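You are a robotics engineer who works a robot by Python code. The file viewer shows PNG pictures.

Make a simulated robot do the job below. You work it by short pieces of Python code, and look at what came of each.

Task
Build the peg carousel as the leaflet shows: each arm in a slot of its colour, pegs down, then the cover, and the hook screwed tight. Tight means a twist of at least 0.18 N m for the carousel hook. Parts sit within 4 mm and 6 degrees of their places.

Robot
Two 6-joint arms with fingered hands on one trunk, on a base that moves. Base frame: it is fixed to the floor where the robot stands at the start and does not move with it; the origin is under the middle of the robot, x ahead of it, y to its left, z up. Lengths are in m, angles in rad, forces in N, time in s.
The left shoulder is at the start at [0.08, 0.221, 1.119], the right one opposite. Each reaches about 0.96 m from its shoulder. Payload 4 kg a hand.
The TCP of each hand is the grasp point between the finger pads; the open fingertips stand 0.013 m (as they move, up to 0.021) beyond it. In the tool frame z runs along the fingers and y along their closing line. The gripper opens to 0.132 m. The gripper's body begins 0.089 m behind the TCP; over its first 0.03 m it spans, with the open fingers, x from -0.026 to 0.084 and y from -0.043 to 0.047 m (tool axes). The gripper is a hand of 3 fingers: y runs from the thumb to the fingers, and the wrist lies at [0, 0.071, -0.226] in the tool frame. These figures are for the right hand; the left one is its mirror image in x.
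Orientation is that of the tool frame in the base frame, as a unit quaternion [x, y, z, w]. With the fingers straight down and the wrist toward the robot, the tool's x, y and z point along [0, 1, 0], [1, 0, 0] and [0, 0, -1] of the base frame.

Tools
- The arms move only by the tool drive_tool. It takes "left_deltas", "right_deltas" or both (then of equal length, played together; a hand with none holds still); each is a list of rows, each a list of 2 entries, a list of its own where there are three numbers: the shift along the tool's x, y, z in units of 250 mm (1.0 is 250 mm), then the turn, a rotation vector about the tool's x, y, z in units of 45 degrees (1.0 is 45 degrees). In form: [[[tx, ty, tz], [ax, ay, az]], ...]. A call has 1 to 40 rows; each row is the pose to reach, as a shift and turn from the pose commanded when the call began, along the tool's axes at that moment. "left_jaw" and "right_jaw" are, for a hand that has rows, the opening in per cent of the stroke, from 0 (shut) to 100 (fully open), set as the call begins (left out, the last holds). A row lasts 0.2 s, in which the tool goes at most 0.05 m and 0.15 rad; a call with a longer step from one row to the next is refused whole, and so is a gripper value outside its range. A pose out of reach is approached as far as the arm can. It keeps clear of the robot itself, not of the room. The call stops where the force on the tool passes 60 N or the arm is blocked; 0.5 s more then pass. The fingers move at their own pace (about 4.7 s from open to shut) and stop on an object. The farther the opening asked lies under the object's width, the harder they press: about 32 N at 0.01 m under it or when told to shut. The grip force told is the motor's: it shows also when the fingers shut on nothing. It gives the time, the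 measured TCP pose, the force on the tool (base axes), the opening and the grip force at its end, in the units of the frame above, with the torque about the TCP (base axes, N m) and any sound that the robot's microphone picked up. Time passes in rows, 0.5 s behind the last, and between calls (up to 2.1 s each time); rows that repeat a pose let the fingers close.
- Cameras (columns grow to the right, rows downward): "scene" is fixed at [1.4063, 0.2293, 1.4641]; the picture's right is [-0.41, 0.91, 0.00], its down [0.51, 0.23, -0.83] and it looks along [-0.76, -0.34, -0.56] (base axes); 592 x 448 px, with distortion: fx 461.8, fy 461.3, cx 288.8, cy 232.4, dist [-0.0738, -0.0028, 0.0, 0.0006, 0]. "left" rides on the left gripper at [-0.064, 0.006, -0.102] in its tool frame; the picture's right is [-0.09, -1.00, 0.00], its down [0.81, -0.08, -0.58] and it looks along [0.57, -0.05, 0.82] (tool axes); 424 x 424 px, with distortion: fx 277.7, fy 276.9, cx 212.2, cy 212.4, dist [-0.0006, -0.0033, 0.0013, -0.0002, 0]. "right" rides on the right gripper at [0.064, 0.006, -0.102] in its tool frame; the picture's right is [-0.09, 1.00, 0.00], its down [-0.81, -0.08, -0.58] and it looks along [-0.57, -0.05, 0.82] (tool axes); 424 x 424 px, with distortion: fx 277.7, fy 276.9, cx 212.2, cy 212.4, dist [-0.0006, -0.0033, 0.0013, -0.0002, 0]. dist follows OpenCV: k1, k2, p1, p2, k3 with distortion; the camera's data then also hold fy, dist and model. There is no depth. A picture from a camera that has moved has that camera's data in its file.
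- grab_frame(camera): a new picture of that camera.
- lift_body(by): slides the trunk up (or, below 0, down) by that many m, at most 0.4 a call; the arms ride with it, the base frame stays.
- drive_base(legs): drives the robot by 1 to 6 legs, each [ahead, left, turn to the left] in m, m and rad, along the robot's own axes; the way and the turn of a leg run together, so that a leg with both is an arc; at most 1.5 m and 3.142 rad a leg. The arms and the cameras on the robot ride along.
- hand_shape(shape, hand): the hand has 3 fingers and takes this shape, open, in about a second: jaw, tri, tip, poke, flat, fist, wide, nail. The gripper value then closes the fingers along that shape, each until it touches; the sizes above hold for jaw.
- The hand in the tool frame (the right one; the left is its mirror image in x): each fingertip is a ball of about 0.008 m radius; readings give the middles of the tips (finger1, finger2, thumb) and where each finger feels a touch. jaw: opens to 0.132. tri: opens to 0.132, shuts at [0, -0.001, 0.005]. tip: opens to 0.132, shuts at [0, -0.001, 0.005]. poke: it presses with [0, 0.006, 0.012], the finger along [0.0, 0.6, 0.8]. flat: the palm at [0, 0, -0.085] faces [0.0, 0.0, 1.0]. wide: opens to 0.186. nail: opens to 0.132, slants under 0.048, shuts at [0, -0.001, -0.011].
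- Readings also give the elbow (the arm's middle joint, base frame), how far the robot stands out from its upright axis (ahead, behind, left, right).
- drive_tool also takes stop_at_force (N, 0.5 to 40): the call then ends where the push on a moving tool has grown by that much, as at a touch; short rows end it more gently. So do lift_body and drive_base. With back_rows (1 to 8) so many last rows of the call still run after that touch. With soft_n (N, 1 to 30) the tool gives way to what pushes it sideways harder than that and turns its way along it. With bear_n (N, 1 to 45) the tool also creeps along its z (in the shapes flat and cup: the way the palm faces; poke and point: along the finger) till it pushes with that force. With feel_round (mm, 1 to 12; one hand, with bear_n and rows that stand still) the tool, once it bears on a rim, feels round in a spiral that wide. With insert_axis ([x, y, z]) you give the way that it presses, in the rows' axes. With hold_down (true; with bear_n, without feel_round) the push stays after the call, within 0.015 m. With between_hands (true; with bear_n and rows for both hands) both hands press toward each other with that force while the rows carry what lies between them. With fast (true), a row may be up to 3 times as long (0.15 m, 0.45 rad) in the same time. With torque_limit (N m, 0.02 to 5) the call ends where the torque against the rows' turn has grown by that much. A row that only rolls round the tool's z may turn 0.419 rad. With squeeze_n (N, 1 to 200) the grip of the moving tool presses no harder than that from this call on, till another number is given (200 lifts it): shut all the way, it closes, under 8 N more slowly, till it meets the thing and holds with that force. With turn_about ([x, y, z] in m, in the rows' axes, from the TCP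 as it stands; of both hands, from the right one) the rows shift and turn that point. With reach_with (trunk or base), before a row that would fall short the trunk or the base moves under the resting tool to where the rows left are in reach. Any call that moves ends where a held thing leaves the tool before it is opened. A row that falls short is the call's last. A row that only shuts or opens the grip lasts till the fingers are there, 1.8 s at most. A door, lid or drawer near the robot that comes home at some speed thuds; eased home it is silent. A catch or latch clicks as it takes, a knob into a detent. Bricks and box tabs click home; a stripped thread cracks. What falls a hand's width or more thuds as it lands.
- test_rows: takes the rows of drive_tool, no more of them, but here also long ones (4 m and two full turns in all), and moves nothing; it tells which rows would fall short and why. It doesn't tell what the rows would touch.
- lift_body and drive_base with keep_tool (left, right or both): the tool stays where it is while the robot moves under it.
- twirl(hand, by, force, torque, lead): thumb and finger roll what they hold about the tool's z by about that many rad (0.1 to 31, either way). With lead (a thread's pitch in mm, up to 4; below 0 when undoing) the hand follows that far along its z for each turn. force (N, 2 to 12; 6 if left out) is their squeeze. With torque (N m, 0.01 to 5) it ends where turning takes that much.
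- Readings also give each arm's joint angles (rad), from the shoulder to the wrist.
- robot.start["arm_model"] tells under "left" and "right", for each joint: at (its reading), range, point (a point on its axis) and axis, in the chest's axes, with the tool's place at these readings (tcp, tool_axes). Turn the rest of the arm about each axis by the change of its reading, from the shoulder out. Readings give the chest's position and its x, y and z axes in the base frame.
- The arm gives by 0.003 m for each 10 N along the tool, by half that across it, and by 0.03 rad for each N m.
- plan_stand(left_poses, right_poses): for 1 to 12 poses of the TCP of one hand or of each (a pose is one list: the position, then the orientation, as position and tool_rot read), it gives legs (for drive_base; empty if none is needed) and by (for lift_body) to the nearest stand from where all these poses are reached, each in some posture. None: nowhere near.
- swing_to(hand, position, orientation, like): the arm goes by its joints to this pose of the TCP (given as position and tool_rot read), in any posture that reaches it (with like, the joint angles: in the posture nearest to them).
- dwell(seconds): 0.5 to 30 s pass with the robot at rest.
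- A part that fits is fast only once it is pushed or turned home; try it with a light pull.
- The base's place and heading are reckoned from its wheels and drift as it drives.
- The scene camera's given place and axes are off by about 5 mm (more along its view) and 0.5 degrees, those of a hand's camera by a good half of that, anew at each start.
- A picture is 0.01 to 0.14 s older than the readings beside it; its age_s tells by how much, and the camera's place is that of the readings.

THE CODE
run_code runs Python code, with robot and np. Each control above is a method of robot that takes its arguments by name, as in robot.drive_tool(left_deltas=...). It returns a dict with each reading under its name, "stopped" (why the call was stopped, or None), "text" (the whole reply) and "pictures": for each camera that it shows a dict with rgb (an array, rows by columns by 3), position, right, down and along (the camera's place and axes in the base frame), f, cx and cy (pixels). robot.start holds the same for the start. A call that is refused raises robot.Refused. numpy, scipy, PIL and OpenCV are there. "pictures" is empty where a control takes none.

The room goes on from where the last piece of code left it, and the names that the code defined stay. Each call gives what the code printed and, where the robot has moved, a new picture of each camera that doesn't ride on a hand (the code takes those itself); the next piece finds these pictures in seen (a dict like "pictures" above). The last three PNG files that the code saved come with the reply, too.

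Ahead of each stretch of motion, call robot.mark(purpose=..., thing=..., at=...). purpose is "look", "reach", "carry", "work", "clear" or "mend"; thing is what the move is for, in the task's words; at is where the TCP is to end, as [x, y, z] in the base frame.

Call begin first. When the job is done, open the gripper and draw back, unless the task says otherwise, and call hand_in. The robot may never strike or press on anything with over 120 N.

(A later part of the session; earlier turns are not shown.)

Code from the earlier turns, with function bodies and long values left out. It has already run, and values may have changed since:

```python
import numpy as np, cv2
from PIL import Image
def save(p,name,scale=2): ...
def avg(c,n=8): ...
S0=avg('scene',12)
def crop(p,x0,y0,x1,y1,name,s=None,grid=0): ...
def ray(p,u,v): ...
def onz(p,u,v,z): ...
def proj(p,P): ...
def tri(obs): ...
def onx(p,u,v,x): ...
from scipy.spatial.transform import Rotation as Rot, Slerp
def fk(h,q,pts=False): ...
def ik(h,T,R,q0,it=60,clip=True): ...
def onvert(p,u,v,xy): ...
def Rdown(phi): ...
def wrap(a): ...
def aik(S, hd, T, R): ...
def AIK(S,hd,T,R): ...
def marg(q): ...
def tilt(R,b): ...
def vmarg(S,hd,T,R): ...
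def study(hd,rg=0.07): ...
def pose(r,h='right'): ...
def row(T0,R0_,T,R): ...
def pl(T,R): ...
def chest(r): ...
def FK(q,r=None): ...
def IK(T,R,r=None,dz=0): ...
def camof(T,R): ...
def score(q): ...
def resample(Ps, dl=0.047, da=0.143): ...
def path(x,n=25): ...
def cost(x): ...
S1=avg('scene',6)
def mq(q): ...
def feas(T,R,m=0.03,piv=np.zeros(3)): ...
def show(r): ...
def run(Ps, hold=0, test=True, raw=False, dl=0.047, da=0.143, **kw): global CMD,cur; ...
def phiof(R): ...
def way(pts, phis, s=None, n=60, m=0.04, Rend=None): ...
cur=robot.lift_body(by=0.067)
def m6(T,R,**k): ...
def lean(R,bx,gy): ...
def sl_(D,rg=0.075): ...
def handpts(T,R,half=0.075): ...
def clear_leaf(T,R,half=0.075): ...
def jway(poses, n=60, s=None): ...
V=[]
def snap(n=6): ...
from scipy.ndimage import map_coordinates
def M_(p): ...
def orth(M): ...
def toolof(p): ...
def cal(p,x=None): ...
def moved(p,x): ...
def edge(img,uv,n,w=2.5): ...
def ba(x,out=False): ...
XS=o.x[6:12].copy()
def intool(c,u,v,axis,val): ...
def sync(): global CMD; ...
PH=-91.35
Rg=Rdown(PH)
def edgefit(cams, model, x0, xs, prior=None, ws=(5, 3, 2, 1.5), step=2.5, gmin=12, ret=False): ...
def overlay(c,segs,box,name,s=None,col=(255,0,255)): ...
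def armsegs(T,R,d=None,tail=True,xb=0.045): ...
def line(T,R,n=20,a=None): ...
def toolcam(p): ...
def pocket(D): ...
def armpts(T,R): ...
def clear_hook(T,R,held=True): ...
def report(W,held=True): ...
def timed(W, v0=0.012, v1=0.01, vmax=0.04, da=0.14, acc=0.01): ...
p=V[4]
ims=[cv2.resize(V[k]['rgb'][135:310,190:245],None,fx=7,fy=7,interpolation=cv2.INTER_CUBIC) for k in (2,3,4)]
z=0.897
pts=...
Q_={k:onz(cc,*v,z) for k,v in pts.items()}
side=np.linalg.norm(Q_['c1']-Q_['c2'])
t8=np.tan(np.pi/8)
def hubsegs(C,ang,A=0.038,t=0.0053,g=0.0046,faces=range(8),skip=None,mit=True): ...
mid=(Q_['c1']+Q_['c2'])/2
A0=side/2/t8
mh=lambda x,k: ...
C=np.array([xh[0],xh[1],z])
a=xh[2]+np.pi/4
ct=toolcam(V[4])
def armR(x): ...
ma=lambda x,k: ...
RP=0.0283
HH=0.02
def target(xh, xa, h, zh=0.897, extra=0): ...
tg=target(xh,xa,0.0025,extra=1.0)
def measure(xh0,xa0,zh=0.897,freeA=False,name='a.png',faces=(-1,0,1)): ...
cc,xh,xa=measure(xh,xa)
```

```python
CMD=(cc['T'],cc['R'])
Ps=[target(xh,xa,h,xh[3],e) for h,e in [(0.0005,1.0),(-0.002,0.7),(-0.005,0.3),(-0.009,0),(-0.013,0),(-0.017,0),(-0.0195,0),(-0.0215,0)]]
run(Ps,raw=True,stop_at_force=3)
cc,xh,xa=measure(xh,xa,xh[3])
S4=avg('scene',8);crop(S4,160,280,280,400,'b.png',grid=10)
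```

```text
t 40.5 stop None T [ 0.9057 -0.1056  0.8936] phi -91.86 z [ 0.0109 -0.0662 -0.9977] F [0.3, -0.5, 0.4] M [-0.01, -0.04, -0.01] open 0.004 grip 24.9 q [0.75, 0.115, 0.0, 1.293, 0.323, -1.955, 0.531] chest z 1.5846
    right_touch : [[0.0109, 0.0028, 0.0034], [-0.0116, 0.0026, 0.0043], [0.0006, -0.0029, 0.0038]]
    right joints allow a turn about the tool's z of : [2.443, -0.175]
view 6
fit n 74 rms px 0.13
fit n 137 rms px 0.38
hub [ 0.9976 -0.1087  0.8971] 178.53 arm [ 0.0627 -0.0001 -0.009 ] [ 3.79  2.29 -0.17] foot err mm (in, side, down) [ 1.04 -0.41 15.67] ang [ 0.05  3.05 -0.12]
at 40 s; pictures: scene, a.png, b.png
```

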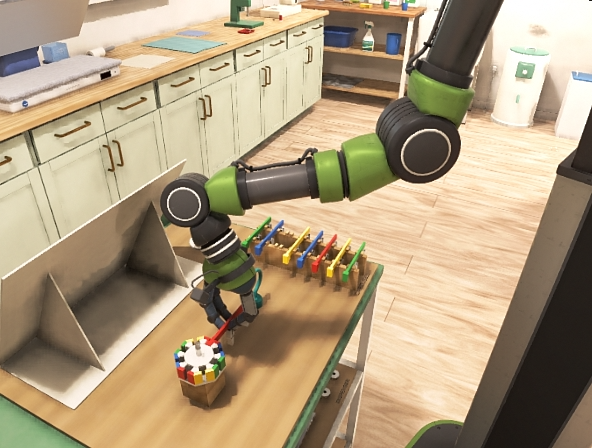

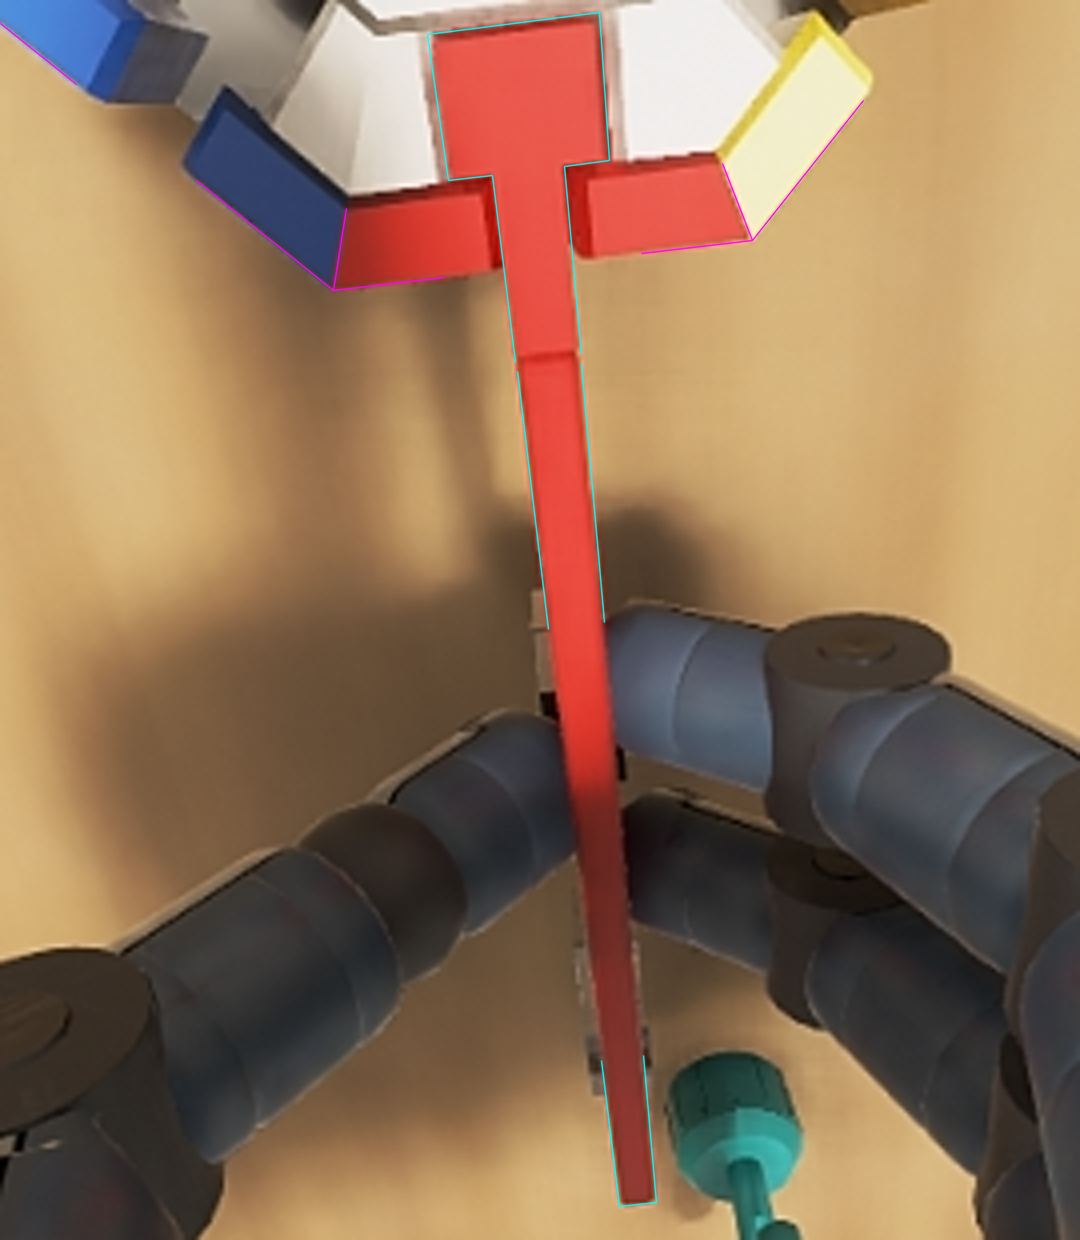

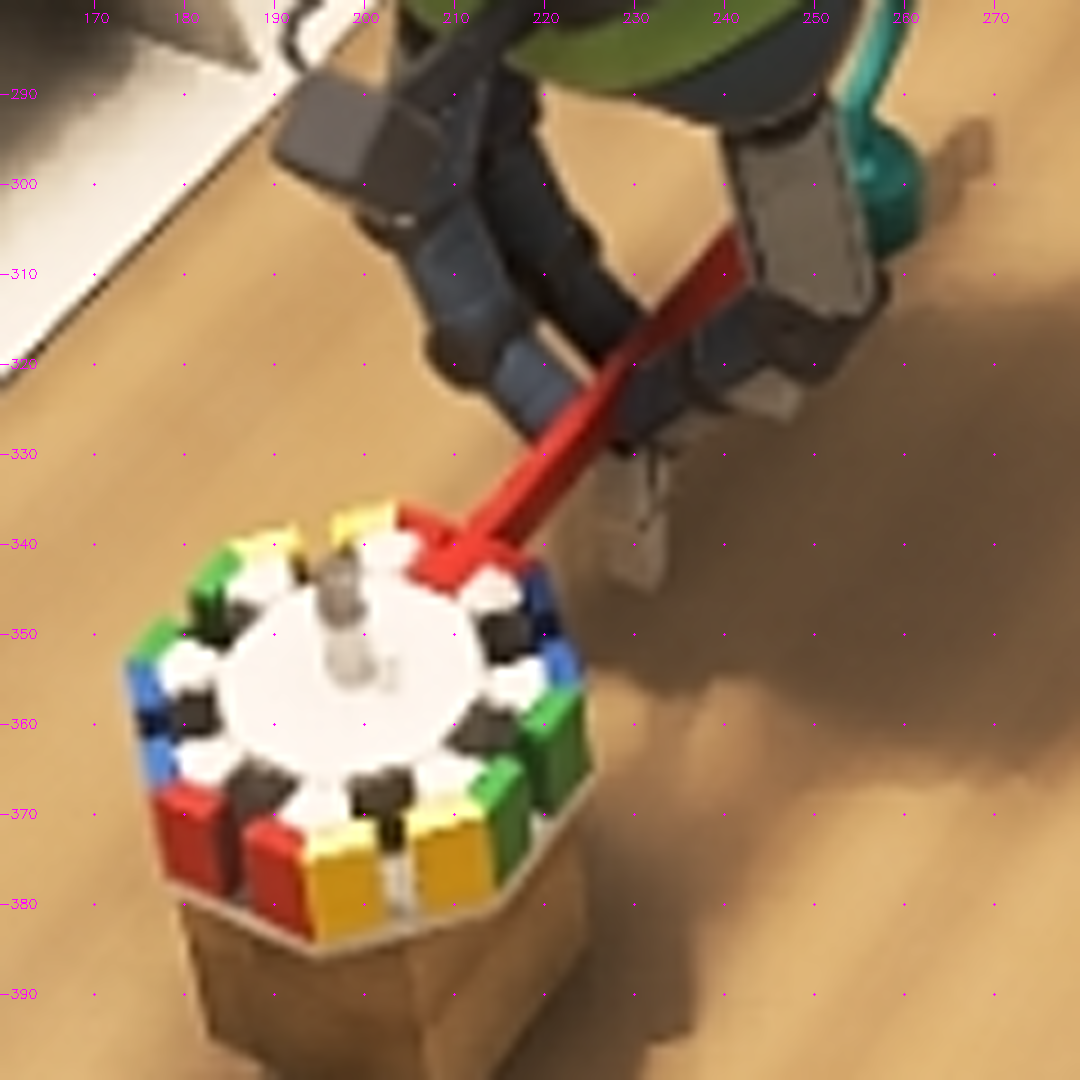

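```python
HUB=np.array([0.9968,-0.108,0.8972]);HA=-1.42
def rackhead(i): return np.array([0.6676+0.00083*(i-2),-0.1394+0.0347*(i-2),0.875])
def release(thing):
    robot.mark(purpose='clear',thing=thing,at=list(map(float,CMD[0]+[0,0,0.03])))
    run([CMD],raw=True,right_jaw=7,test=False)
def pre_of(i):
    G=rackhead(i)-Rg@np.array([0.062,-0.0004,0]);return G,feas(G+[0,0,0.019],Rg,0.015)
def mid(p,ph,m=0.04): return feas(p,Rdown(ph),m)[:2]
def up(d,m=0.012): return feas(CMD[0]+[0,0,d],CMD[1],m)[:2]
def findarm(i,name='a.png'):
    p=snap();cc=cal(p);h=rackhead(i);best=None
    md=lambda x,k:armsegs(x[:3],Rdown(np.degrees(x[3])))
    # coarse start from the colour of the head's top
    img=p['rgb'].astype(float);gx=cv2.GaussianBlur(img,(0,0),0.8);g=np.sqrt((cv2.Sobel(gx,-1,1,0)**2+cv2.Sobel(gx,-1,0,1)**2).sum(2));g=np.minimum(g,200)
    S=np.array(md(np.r_[h,np.radians(PH)],0))[:,None];Pp=(S[:,:,0]+np.linspace(.15,.85,5)[None,:,None]*(S[:,:,1]-S[:,:,0])).reshape(-1,3)
    for dx in np.arange(-.004,.0041,.0004):
        for dy in np.arange(-.005,.0051,.0004):
            uv=proj(cc,Pp+[dx,dy,0]);s=map_coordinates(g,[uv[:,1],uv[:,0]],order=1).mean()
            if best is None or s>best[0]:best=(s,dx,dy)
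    x=edgefit([cc],md,np.r_[h+[best[1],best[2],0],np.radians(PH)],[.005,.005,.001,.03],ws=(3,2,1.5))
    print('arm',i,x[:3],np.degrees(x[3]).round(2),'off mm',((x[:3]-h)*1000).round(1))
    overlay(cc,md(x,0),(60,0,340,300),name,s=3)
    return cc,x
sync();release('first red arm')
G,pre=pre_of(5)
W=jway([up(0.02),mid((0.87,-0.085,0.94),PH),mid((0.66,-0.04,0.93),PH),pre[:2]],n=100);report(W,False)
robot.mark(purpose='reach',thing='second red arm',at=list(map(float,G)))
run(timed(W,v0=0.008,acc=0.008),raw=True)
cc,x=findarm(5)
S4=avg('scene',8);crop(S4,160,280,280,400,'b.png',grid=10)
```

```text
t 41.2 stop None T [ 0.9057 -0.1056  0.8935] phi -91.86 z [ 0.0109 -0.0662 -0.9977] F [-0.4, 0.2, 0.2] M [0.03, 0.03, 0.03] open 0.0073 grip 0.1 q [0.75, 0.115, 0.0, 1.293, 0.323, -1.955, 0.531] chest z 1.5845
    left_mean force : [-0.01, 0.19, 0.18]
    right_mean force : [0.16, -0.07, 0.61]
    right_touch : [None, None, [0.0007, -0.0041, 0.0073]]
    right joints allow a turn about the tool's z of : [2.443, -0.175]
leaf 0.099 hook 0.032 margin 0.013 zmin 0.894
t 44.3 stop None T [ 0.6082 -0.0346  0.8947] phi -91.16 z [ 0.0008 -0.1198 -0.9928] F [-0.2, 0.4, -0.2] M [0.01, -0.02, 0.01] open 0.009 grip 0.2 q [1.581, -0.183, 0.0, 1.625, -0.197, -1.988, -0.372] chest z 1.5854
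    right joints allow a turn about the tool's z of : [0.175, -2.443]
    heard : thud
view 7
fit n 128 rms px 0.36
arm 5 [ 0.6696 -0.0381  0.8749] -91.39 off mm [-0.4 -2.8 -0.1]
at 45 s; pictures: scene, a.png, b.png
```

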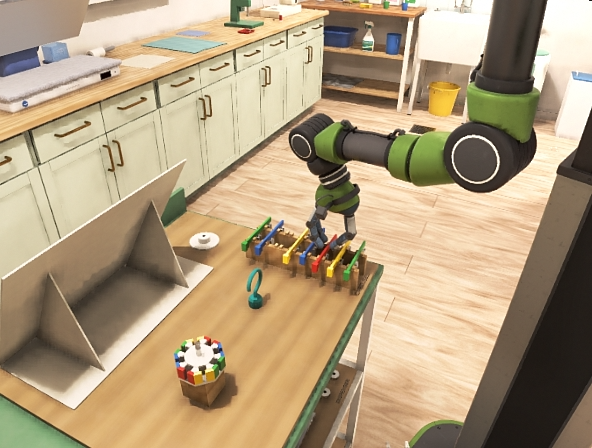

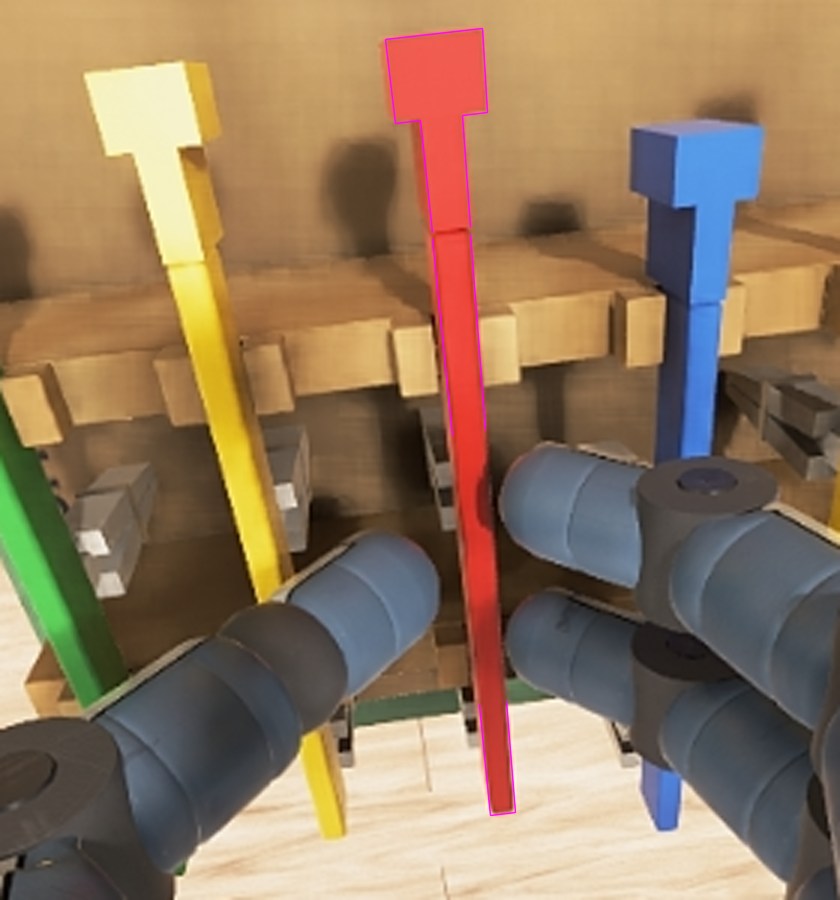

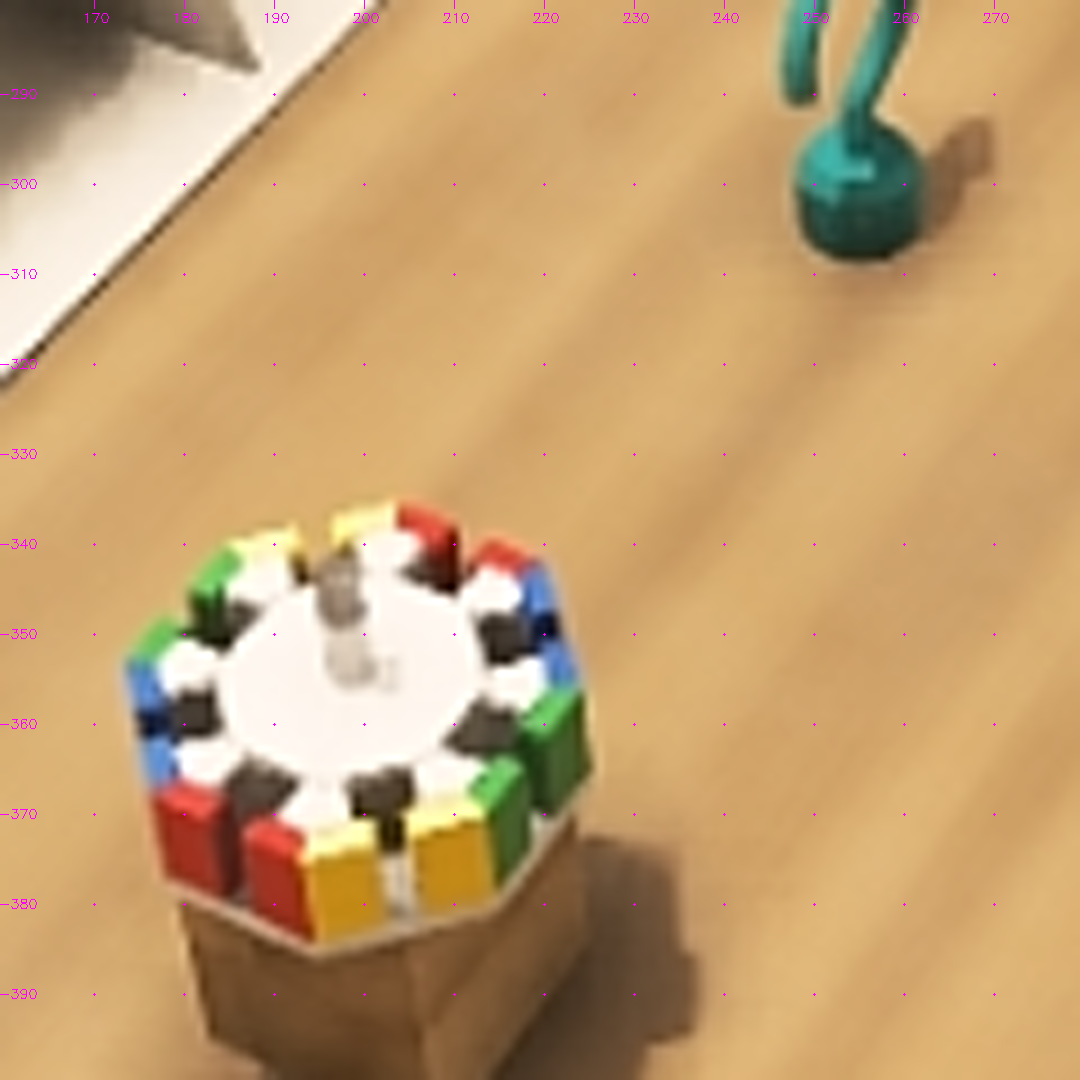

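```python
crop(V[7],0,0,424,424,'a.png',s=3,grid=20)
crop(S4,200,120,592,448,'b.png',s=3,grid=20)
d=np.abs(S4['rgb'].astype(int)-S1['rgb'].astype(int)).max(2);Image.fromarray(cv2.resize(np.clip(d*4,0,255).astype(np.uint8),None,fx=2,fy=2)).save('c.png')
```

```text
at 45 s; pictures: a.png, b.png, c.png
```

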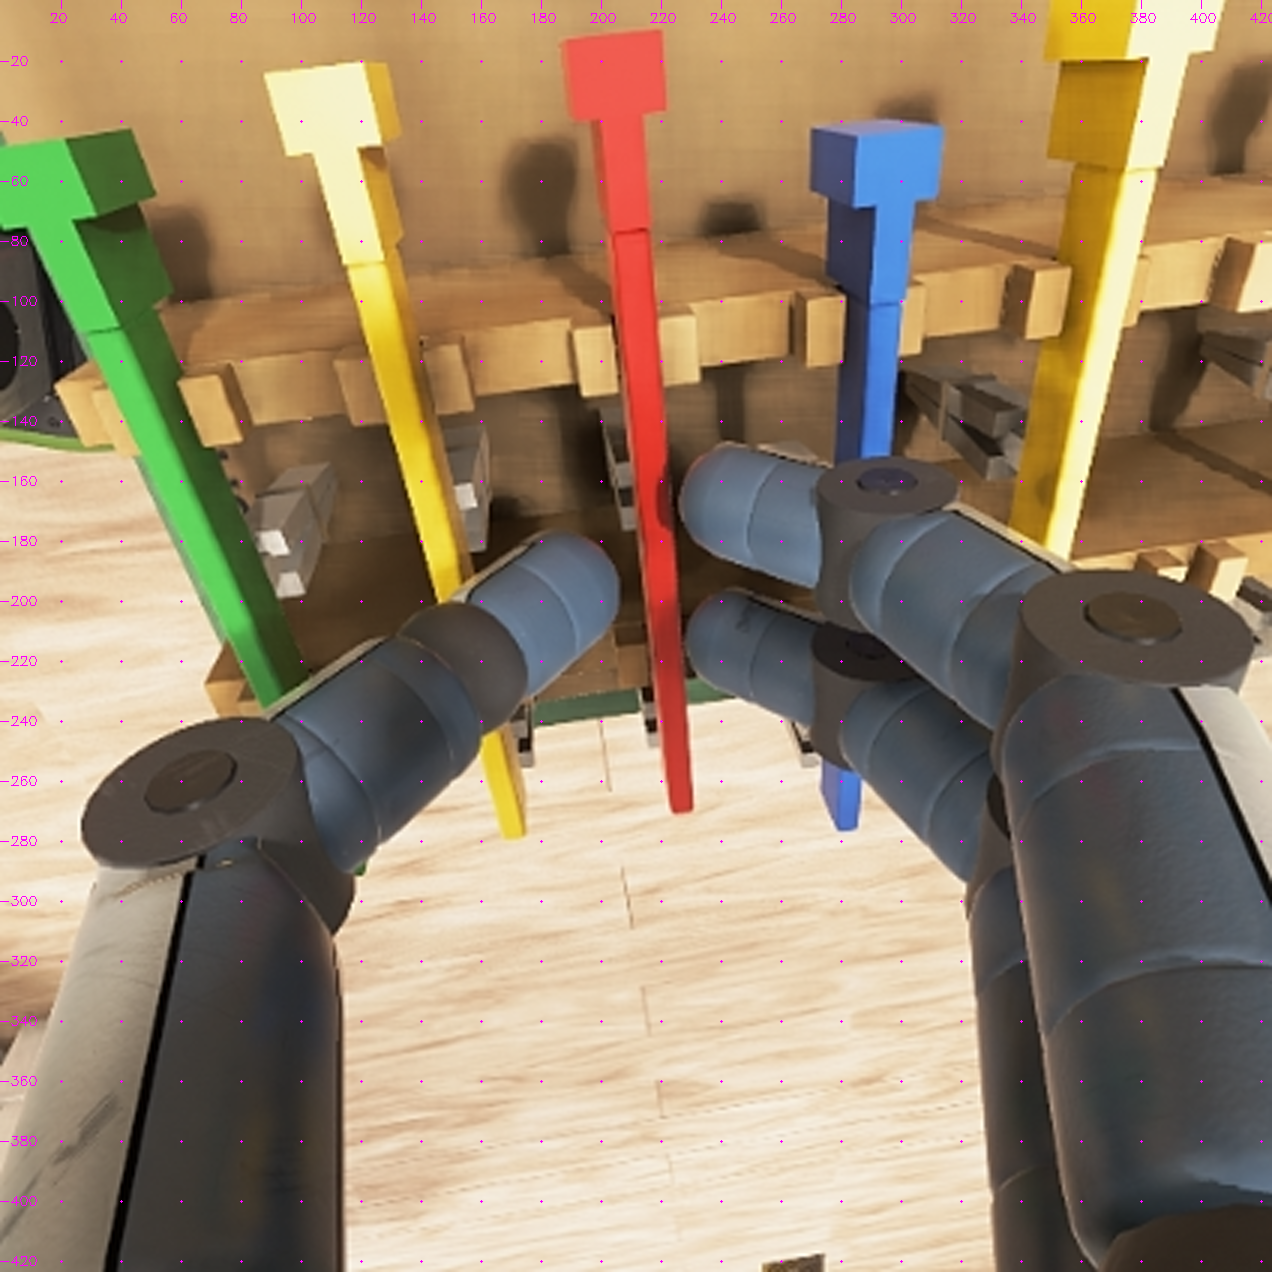

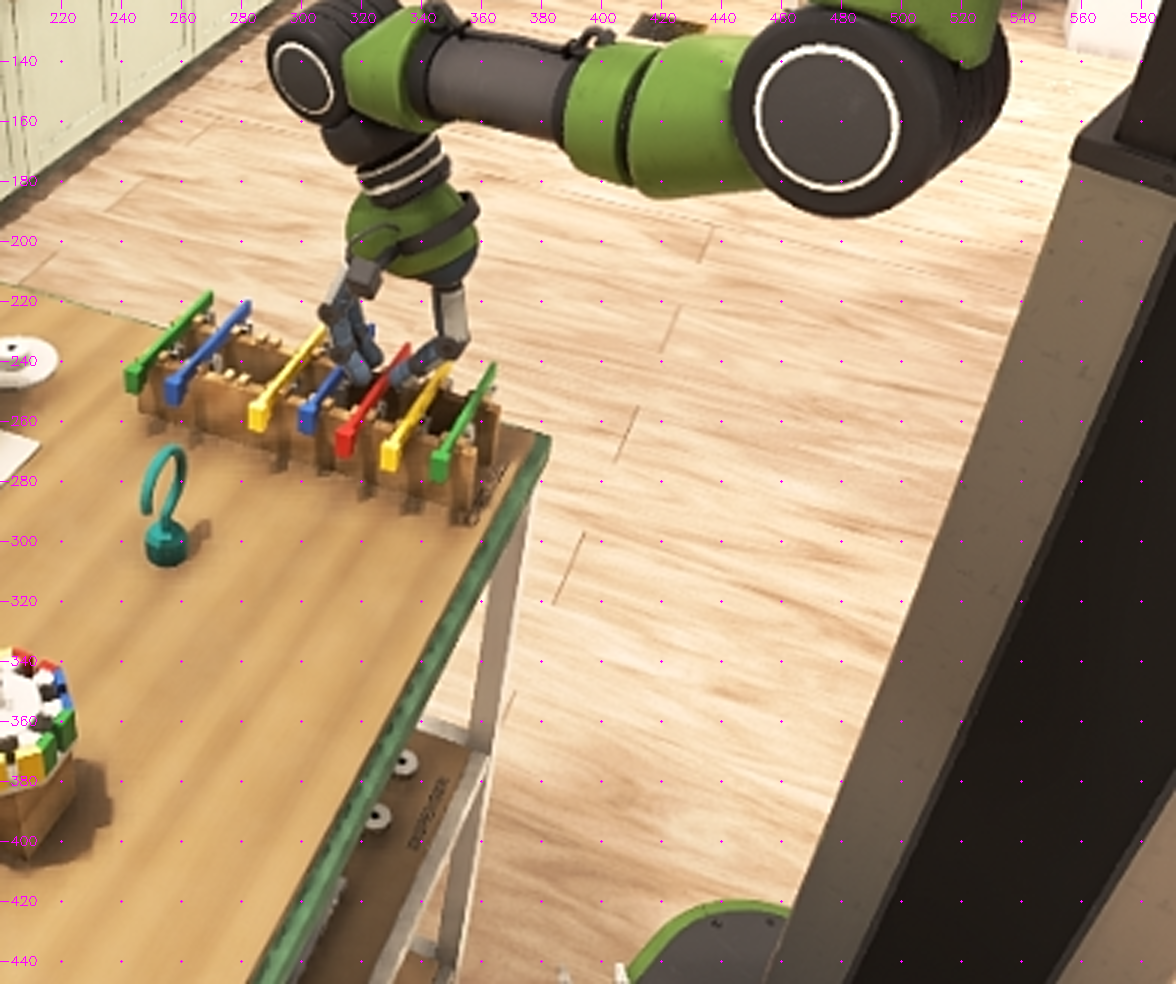

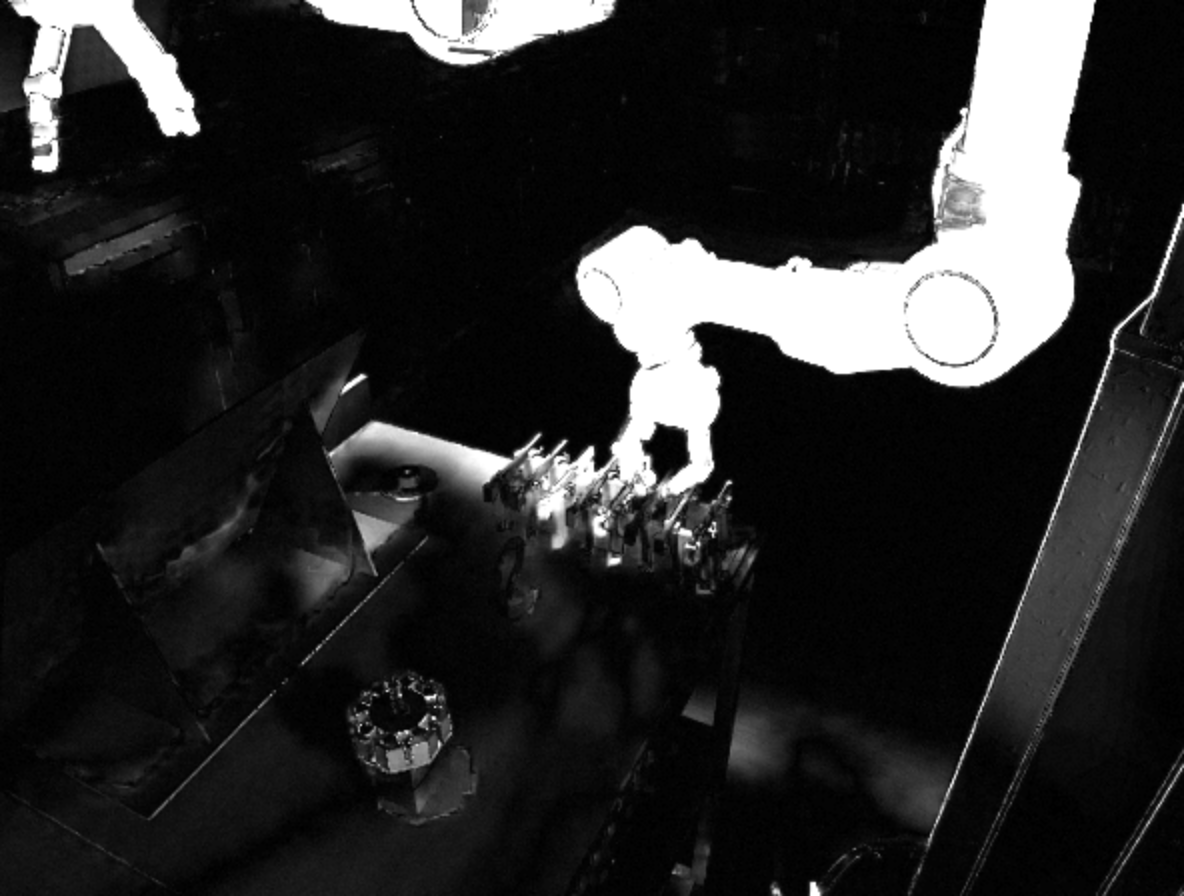

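```python
SC=moved(S0,XS)
crop(S4,360,410,440,448,'a.png',grid=10)
print(onz(SC,387,444,0.01),onz(SC,407,443,0.01))
print('base edge',[onz(SC,u,v,0.26) for u,v in [(409,443),(420,428),(440,420),(462,421)]])
Lp=avg('left',4);crop(Lp,0,0,424,424,'b.png',s=2)
crop(V[7],0,20,110,170,'c.png',grid=10)
c7=cal(V[7]);print(proj(c7,[onz(SC,387,444,0.01),onz(SC,407,443,0.01)]))
print(onz(c7,0,148,.26),onz(c7,35,150,.26))
```

```text
[0.4496 0.1728 0.01  ] [0.4186 0.2349 0.01  ]
base edge [array([0.5835, 0.2398, 0.26  ]), array([0.5229, 0.2585, 0.26  ]), array([0.4725, 0.3079, 0.26  ]), array([0.4501, 0.3694, 0.26  ])]
[[127.0433 110.7468]
 [111.5214 122.7863]]
[0.4633 0.4602 0.26  ] [0.4444 0.3802 0.26  ]
at 45 s; pictures: a.png, b.png, c.png
```

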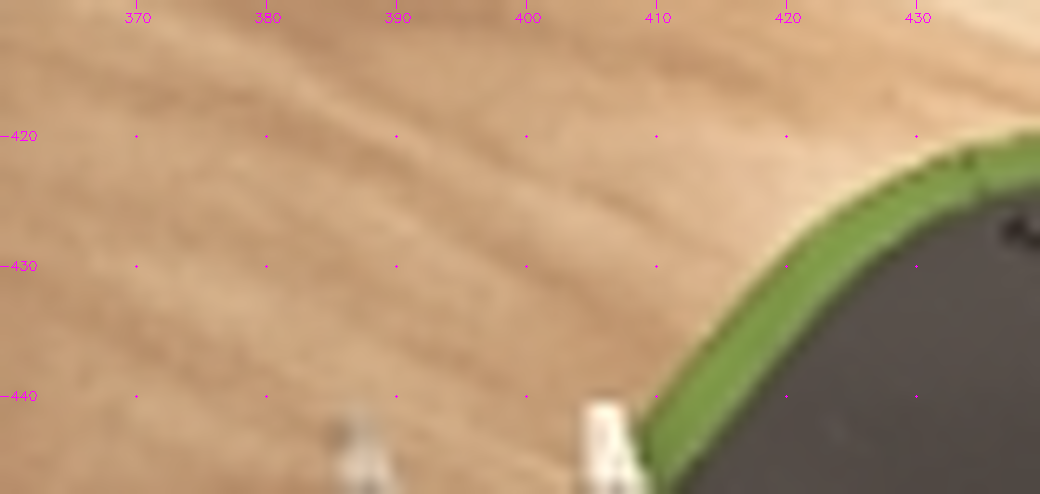

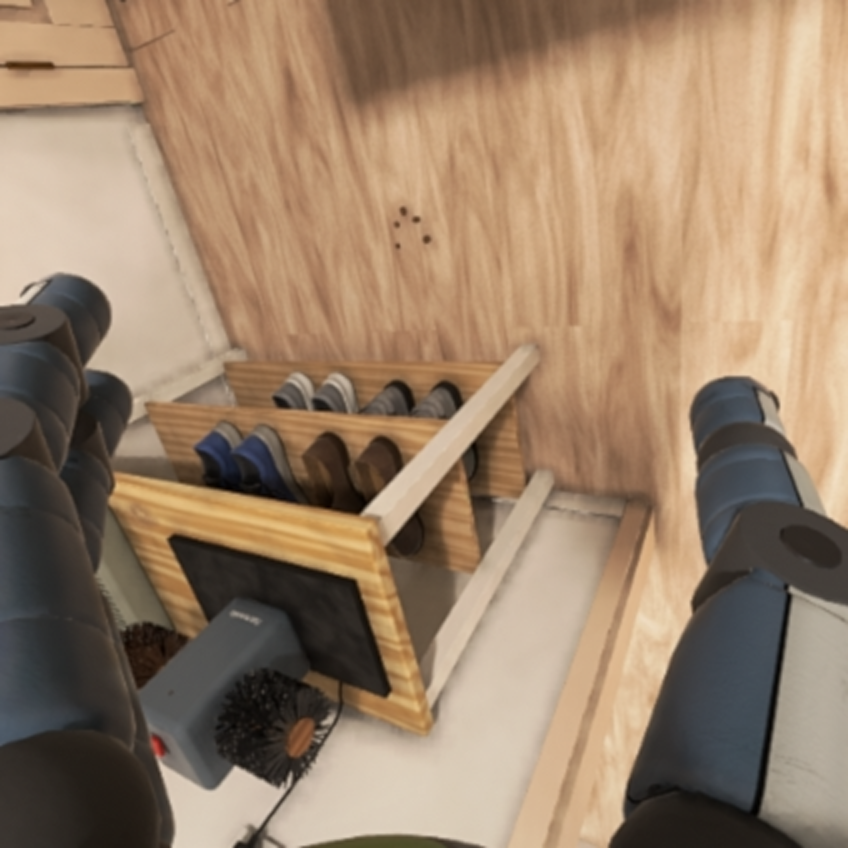

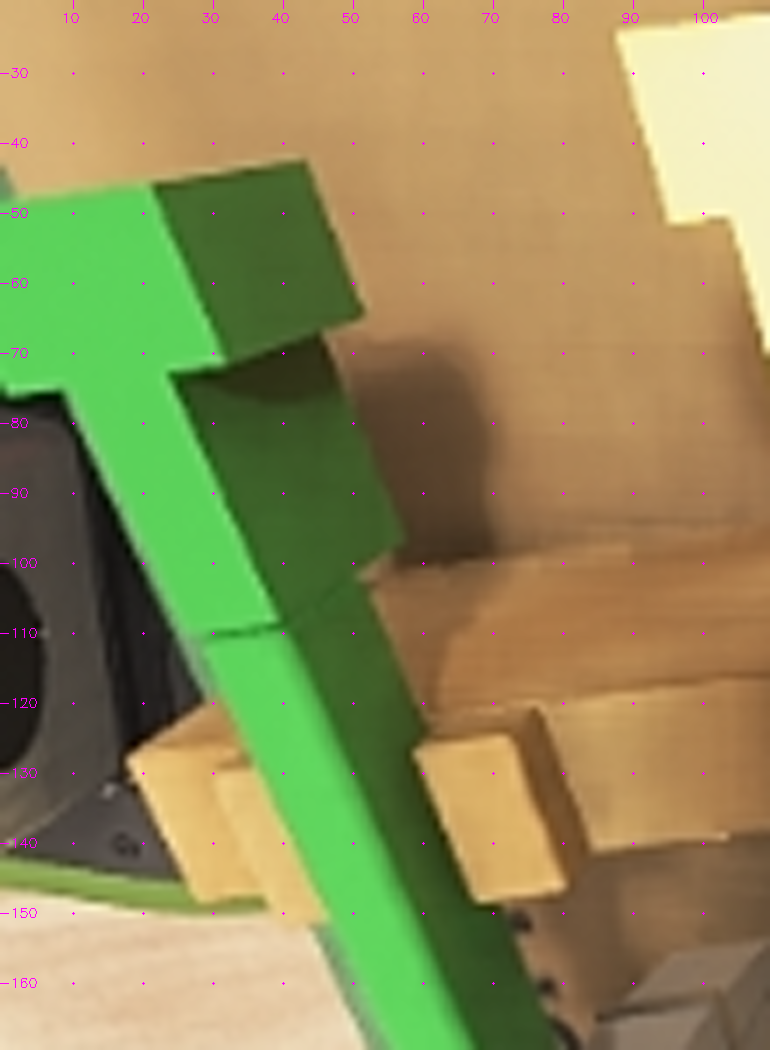

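```python
print([np.round(w[0]-W[0][0],4).tolist() for w in W[0:24:3]])
def shift(a,b,box):
    x0,y0,x1,y1=box;f=lambda p:cv2.cvtColor(p['rgb'][y0:y1,x0:x1],cv2.COLOR_RGB2GRAY).astype(np.float32)
    return cv2.findTransformECC(f(a),f(b),np.eye(2,3,dtype=np.float32),cv2.MOTION_EUCLIDEAN)[1]
print(shift(S1,S4,(168,330,230,410)))
def grasp(cc,x,dz=0.001):
    global CMD
    CMD=(cc['T'],cc['R']);Ra=Rdown(np.degrees(x[3]));G=x[:3]-Ra@np.array([0.062,-0.0004,0])+[0,0,dz];pv=np.array([0,0,0.0045])
    Ps=[feas(G+[0,0,h],Ra,0.012,pv) for h in (0.015,0.011,0.007,0.003,0.0)];print('tilts',[p[2] for p in Ps])
    run([p[:2] for p in Ps],raw=True,stop_at_force=5)
    if cur['stopped'] and cur['right_position'][2]>G[2]+0.002: raise RuntimeError('stopped high')
    run([CMD],raw=True,right_jaw=0,squeeze_n=25,test=False);print(cur['right_fingertips'])
    return G,Ra
G,Ra=grasp(cc,x)
p=snap();xa=edgefit([toolcam(p)],ma,[0.0625,0,-0.0015,np.radians(3.8),0,0],[.005,.005,.005,.002,.05,.05],ws=(5,3,2,1.5));print(xa[:3],np.degrees(xa[3:]))
overlay(toolcam(p),ma(xa,0),(60,0,340,320),'a.png',s=3)
```

```text
[[0.0, 0.0, 0.0], [-0.0001, 0.0002, 0.0066], [-0.0004, 0.0009, 0.0125], [-0.0001, 0.0001, 0.0181], [-0.0007, -0.0005, 0.0235], [-0.0033, 0.0003, 0.0284], [-0.0077, 0.0025, 0.033], [-0.0133, 0.0058, 0.0373]]
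[[ 1.      0.0025 -0.0949]
 [-0.0025  1.     -0.2065]]
tilts [np.float64(5.75), np.float64(5.0), np.float64(4.25), np.float64(3.5), np.float64(2.75)]
t 46.1 stop None T [ 0.6078 -0.038   0.8761] phi -91.6 z [-0.0047 -0.0479 -0.9988] F [-0.1, -0.6, 0.7] M [-0.04, 0.03, -0.05] open 0.009 grip 0.0 q [1.559, -0.12, 0.0, 1.501, -0.206, -1.997, -0.337] chest z 1.5854
    right joints allow a turn about the tool's z of : [0.0, -2.618]
t 47.2 stop None T [ 0.6074 -0.0374  0.8752] phi -91.6 z [-0.0046 -0.0459 -0.9989] F [0.5, 0.2, 0.1] M [-0.01, -0.01, 0.01] open 0.0009 grip 25.0 q [1.56, -0.119, 0.0, 1.497, -0.208, -1.995, -0.339] chest z 1.5854
    left_mean force : [-0.21, 0.13, 0.16]
    right_mean force : [0.04, 0.01, 0.18]
    right_touch : [[0.0121, 0.0023, 0.0049], [-0.0119, 0.0033, 0.0037], [0.0003, -0.002, 0.004]]
    right joints allow a turn about the tool's z of : [0.0, -2.618]
[[0.0122, 0.0073, 0.0049], [-0.0115, 0.008, 0.0047], [0.0002, -0.008, 0.0033]]
view 8
fit n 135 rms px 0.37
[ 0.0626 -0.0003 -0.0008] [ 3.8053 -0.1213 -0.2081]
at 47 s; pictures: scene, a.png
```

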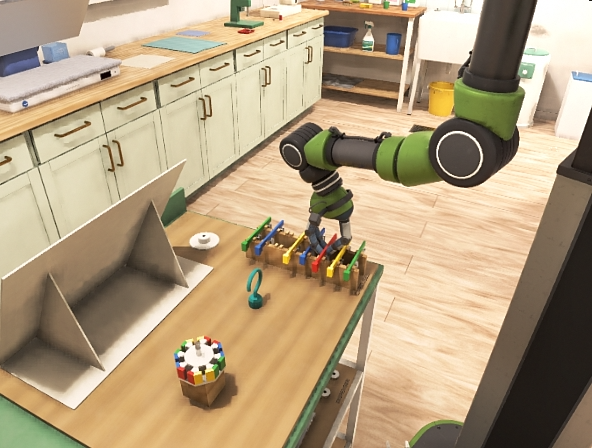

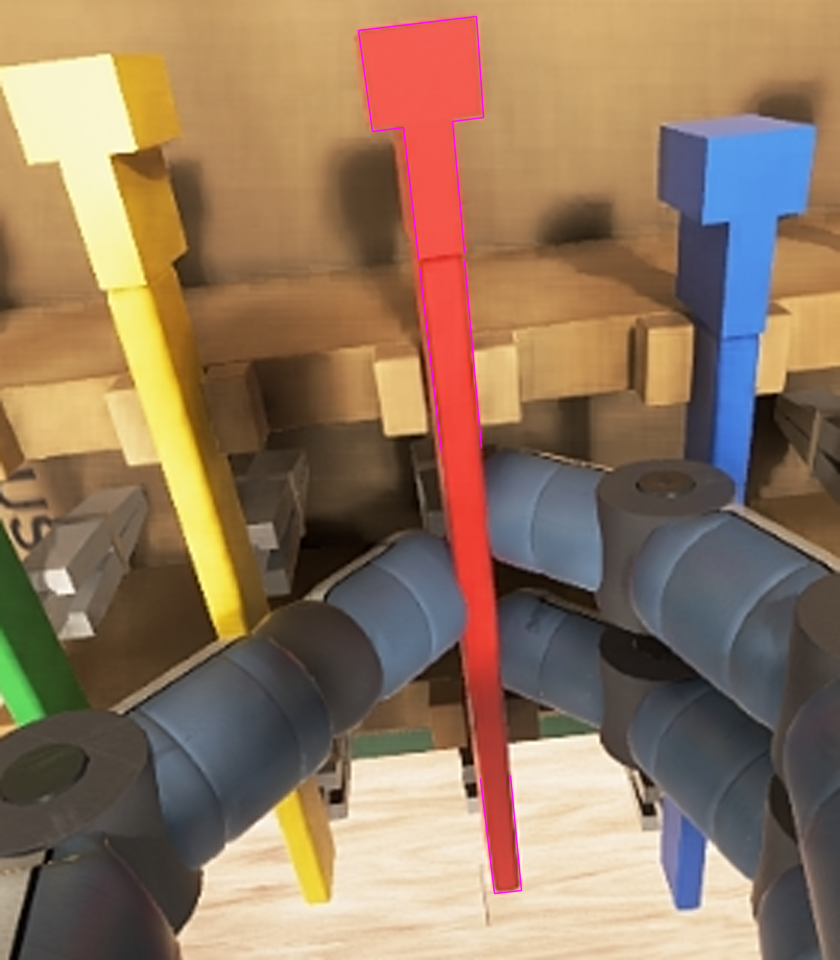

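```python
F0=np.array([0.475,0.225,0.005])
lk=feas((0.71,0.035,0.97),Rdown(-95),0.03);c_=camof(*lk[:2]);print(lk[2],proj(c_,F0),c_['position']+(F0-c_['position'])*(c_['position'][2]-0.81)/c_['position'][2])
robot.mark(purpose='carry',thing='second red arm',at=[1.087,-0.11,0.896])
G=CMD[0].copy()
W=jway([feas(G+[0,0,0.03],Ra,0.015)[:2],feas(G+[0.002,0,0.064],Ra,0.02)[:2],lk[:2]],n=100);report(W)
run(timed(W,acc=0.007),raw=True)
p=snap();crop(p,0,0,424,424,'a.png',s=2,grid=20)
u,v=proj(cal(p),F0)[0].astype(int);crop(p,max(0,u-45),max(0,v-45),u+45,v+45,'b.png',grid=10)
```

```text
16.5 [[ 98.6156 137.413 ]] [0.7019 0.0945 0.8112]
leaf 0.173 hook 0.094 margin 0.013 zmin 0.877
t 50.2 stop None T [0.7098 0.0347 0.9686] phi -95.19 z [-0.0289 -0.286  -0.9578] F [-0.2, -0.3, 0.4] M [0.02, -0.03, 0.01] open 0.001 grip 24.4 q [1.237, -0.557, 0.0, 2.122, 0.031, -1.969, 0.079] chest z 1.5845
    right_touch : [[0.0115, 0.0036, 0.0055], [-0.012, 0.0034, 0.0037], [-0.0001, -0.0022, 0.0036]]
    right joints allow a turn about the tool's z of : [2.793, -0.349]
view 9
at 50 s; pictures: scene, a.png, b.png
```

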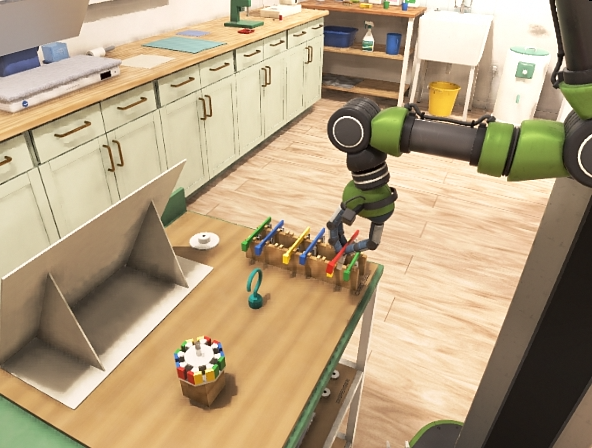

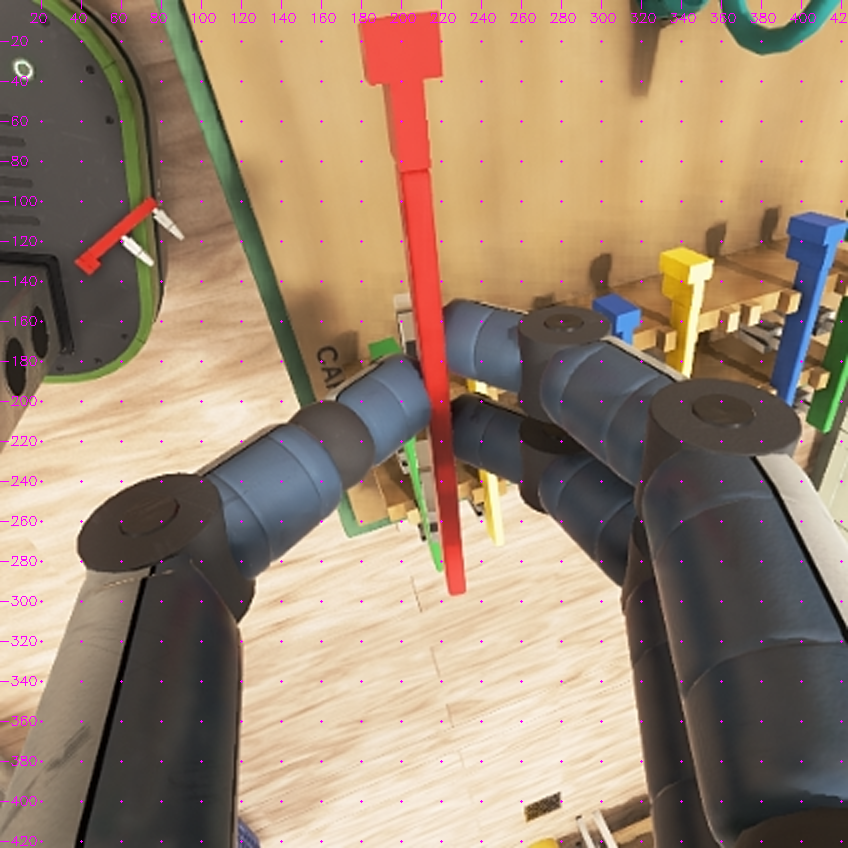

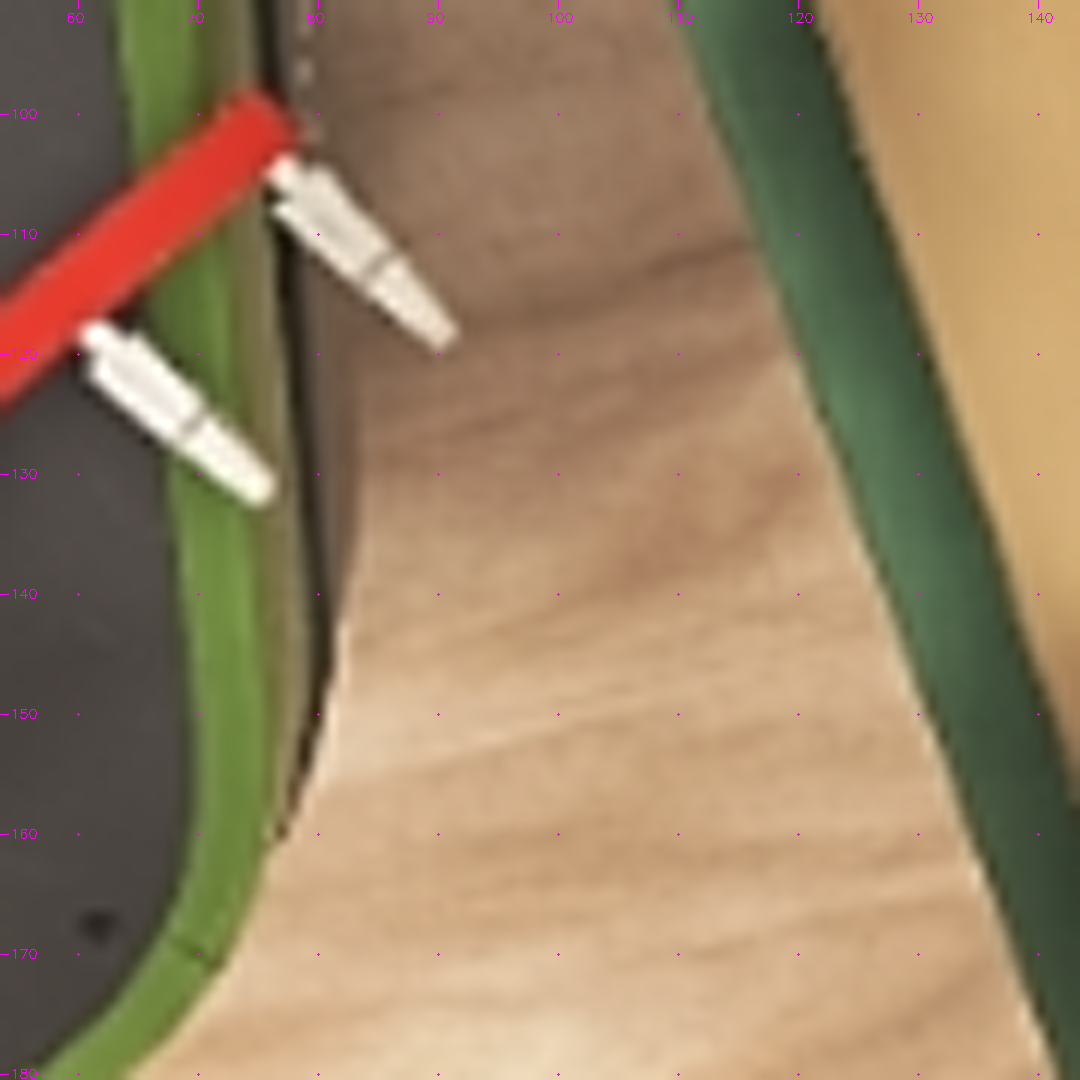

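```python
c9=cal(V[9])
print(tri([(c9,90.7,118.7),(SC,386.3,440.8)]),tri([(c9,75.7,131.7),(SC,405.8,440.4)]))
crop(V[9],25,85,105,150,'c.png',grid=10)
# roll of the arm in the hand, from the left edge of the pegs
def pegroll(p,xa,show=False):
    ct=toolcam(p);img=p['rgb'].astype(float);out=[]
    for rho in np.arange(-2,14,0.25):
        x=xa.copy();x[3]=np.radians(rho);Pp=np.array([(-0.1195,-0.0047,z) for z in np.linspace(0.022,0.05,12)]+[(-0.0595,-0.0047,z) for z in np.linspace(0.028,0.05,10)])
        uv=proj(ct,x[:3]+Pp@armR(x).T);g=[np.stack([map_coordinates(img[...,k],[uv[:,1],uv[:,0]+d],order=1) for k in range(3)],1) for d in(-.8,.8)]
        ch=lambda a:(a[:,2]+10)/(a[:,0]+10)
        out.append((np.clip(ch(g[1])-ch(g[0]),-.1,.15).mean(),rho))
    if show:print(np.round(out,2).T)
    return max(out)
for k in (4,5,6,9):
    xk=edgefit([toolcam(V[k])],ma,[0.0625,0,-0.0015,np.radians(3.8),0,0],[.005,.005,.005,.002,.05,.05],ws=(5,3,2,1.5));print(k,xk[:3],np.degrees(xk[3:]),pegroll(V[k],xk))
xa=xk;xa[3]=np.radians(pegroll(V[9],xa)[1])
pg=[[xa[:3]+armR(xa)@np.array([X,Y,z]) for z in (0.017,0.058)] for X in(-.0595,-.1195) for Y in(-.0047,.0047)]+[[xa[:3]+armR(xa)@np.array([X,-.00255,.02]) for X in(-.0042,-.0167)]]
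overlay(toolcam(V[9]),pg,(170,0,260,310),'a.png',s=5)
Image.fromarray(np.hstack([np.array(Image.open('a.png')),cv2.resize(V[9]['rgb'][0:310,170:260],None,fx=5,fy=5,interpolation=cv2.INTER_CUBIC)])).save('a.png')
```

```text
(array([0.6002, 0.1819, 0.2598]), [0.0039, 0.0039]) (array([0.5789, 0.2319, 0.2625]), [0.0028, 0.0028])
fit n 135 rms px 0.23
4 [ 0.0624 -0.0003 -0.0038] [ 3.7979 -0.1815 -0.2929] (np.float64(0.02622309236100417), np.float64(3.75))
fit n 135 rms px 0.23
5 [ 0.0625 -0.0004 -0.003 ] [ 3.7973 -0.5491 -0.3139] (np.float64(0.02956207858951204), np.float64(4.0))
fit n 137 rms px 0.38
6 [ 0.0627 -0.0001 -0.009 ] [ 3.799   2.2806 -0.167 ] (np.float64(0.04984568253535555), np.float64(3.75))
fit n 137 rms px 0.43
9 [ 0.0625 -0.0001 -0.0033] [ 3.8015  0.906  -0.054 ] (np.float64(0.06339044268799952), np.float64(10.0))
at 50 s; pictures: c.png, a.png
```

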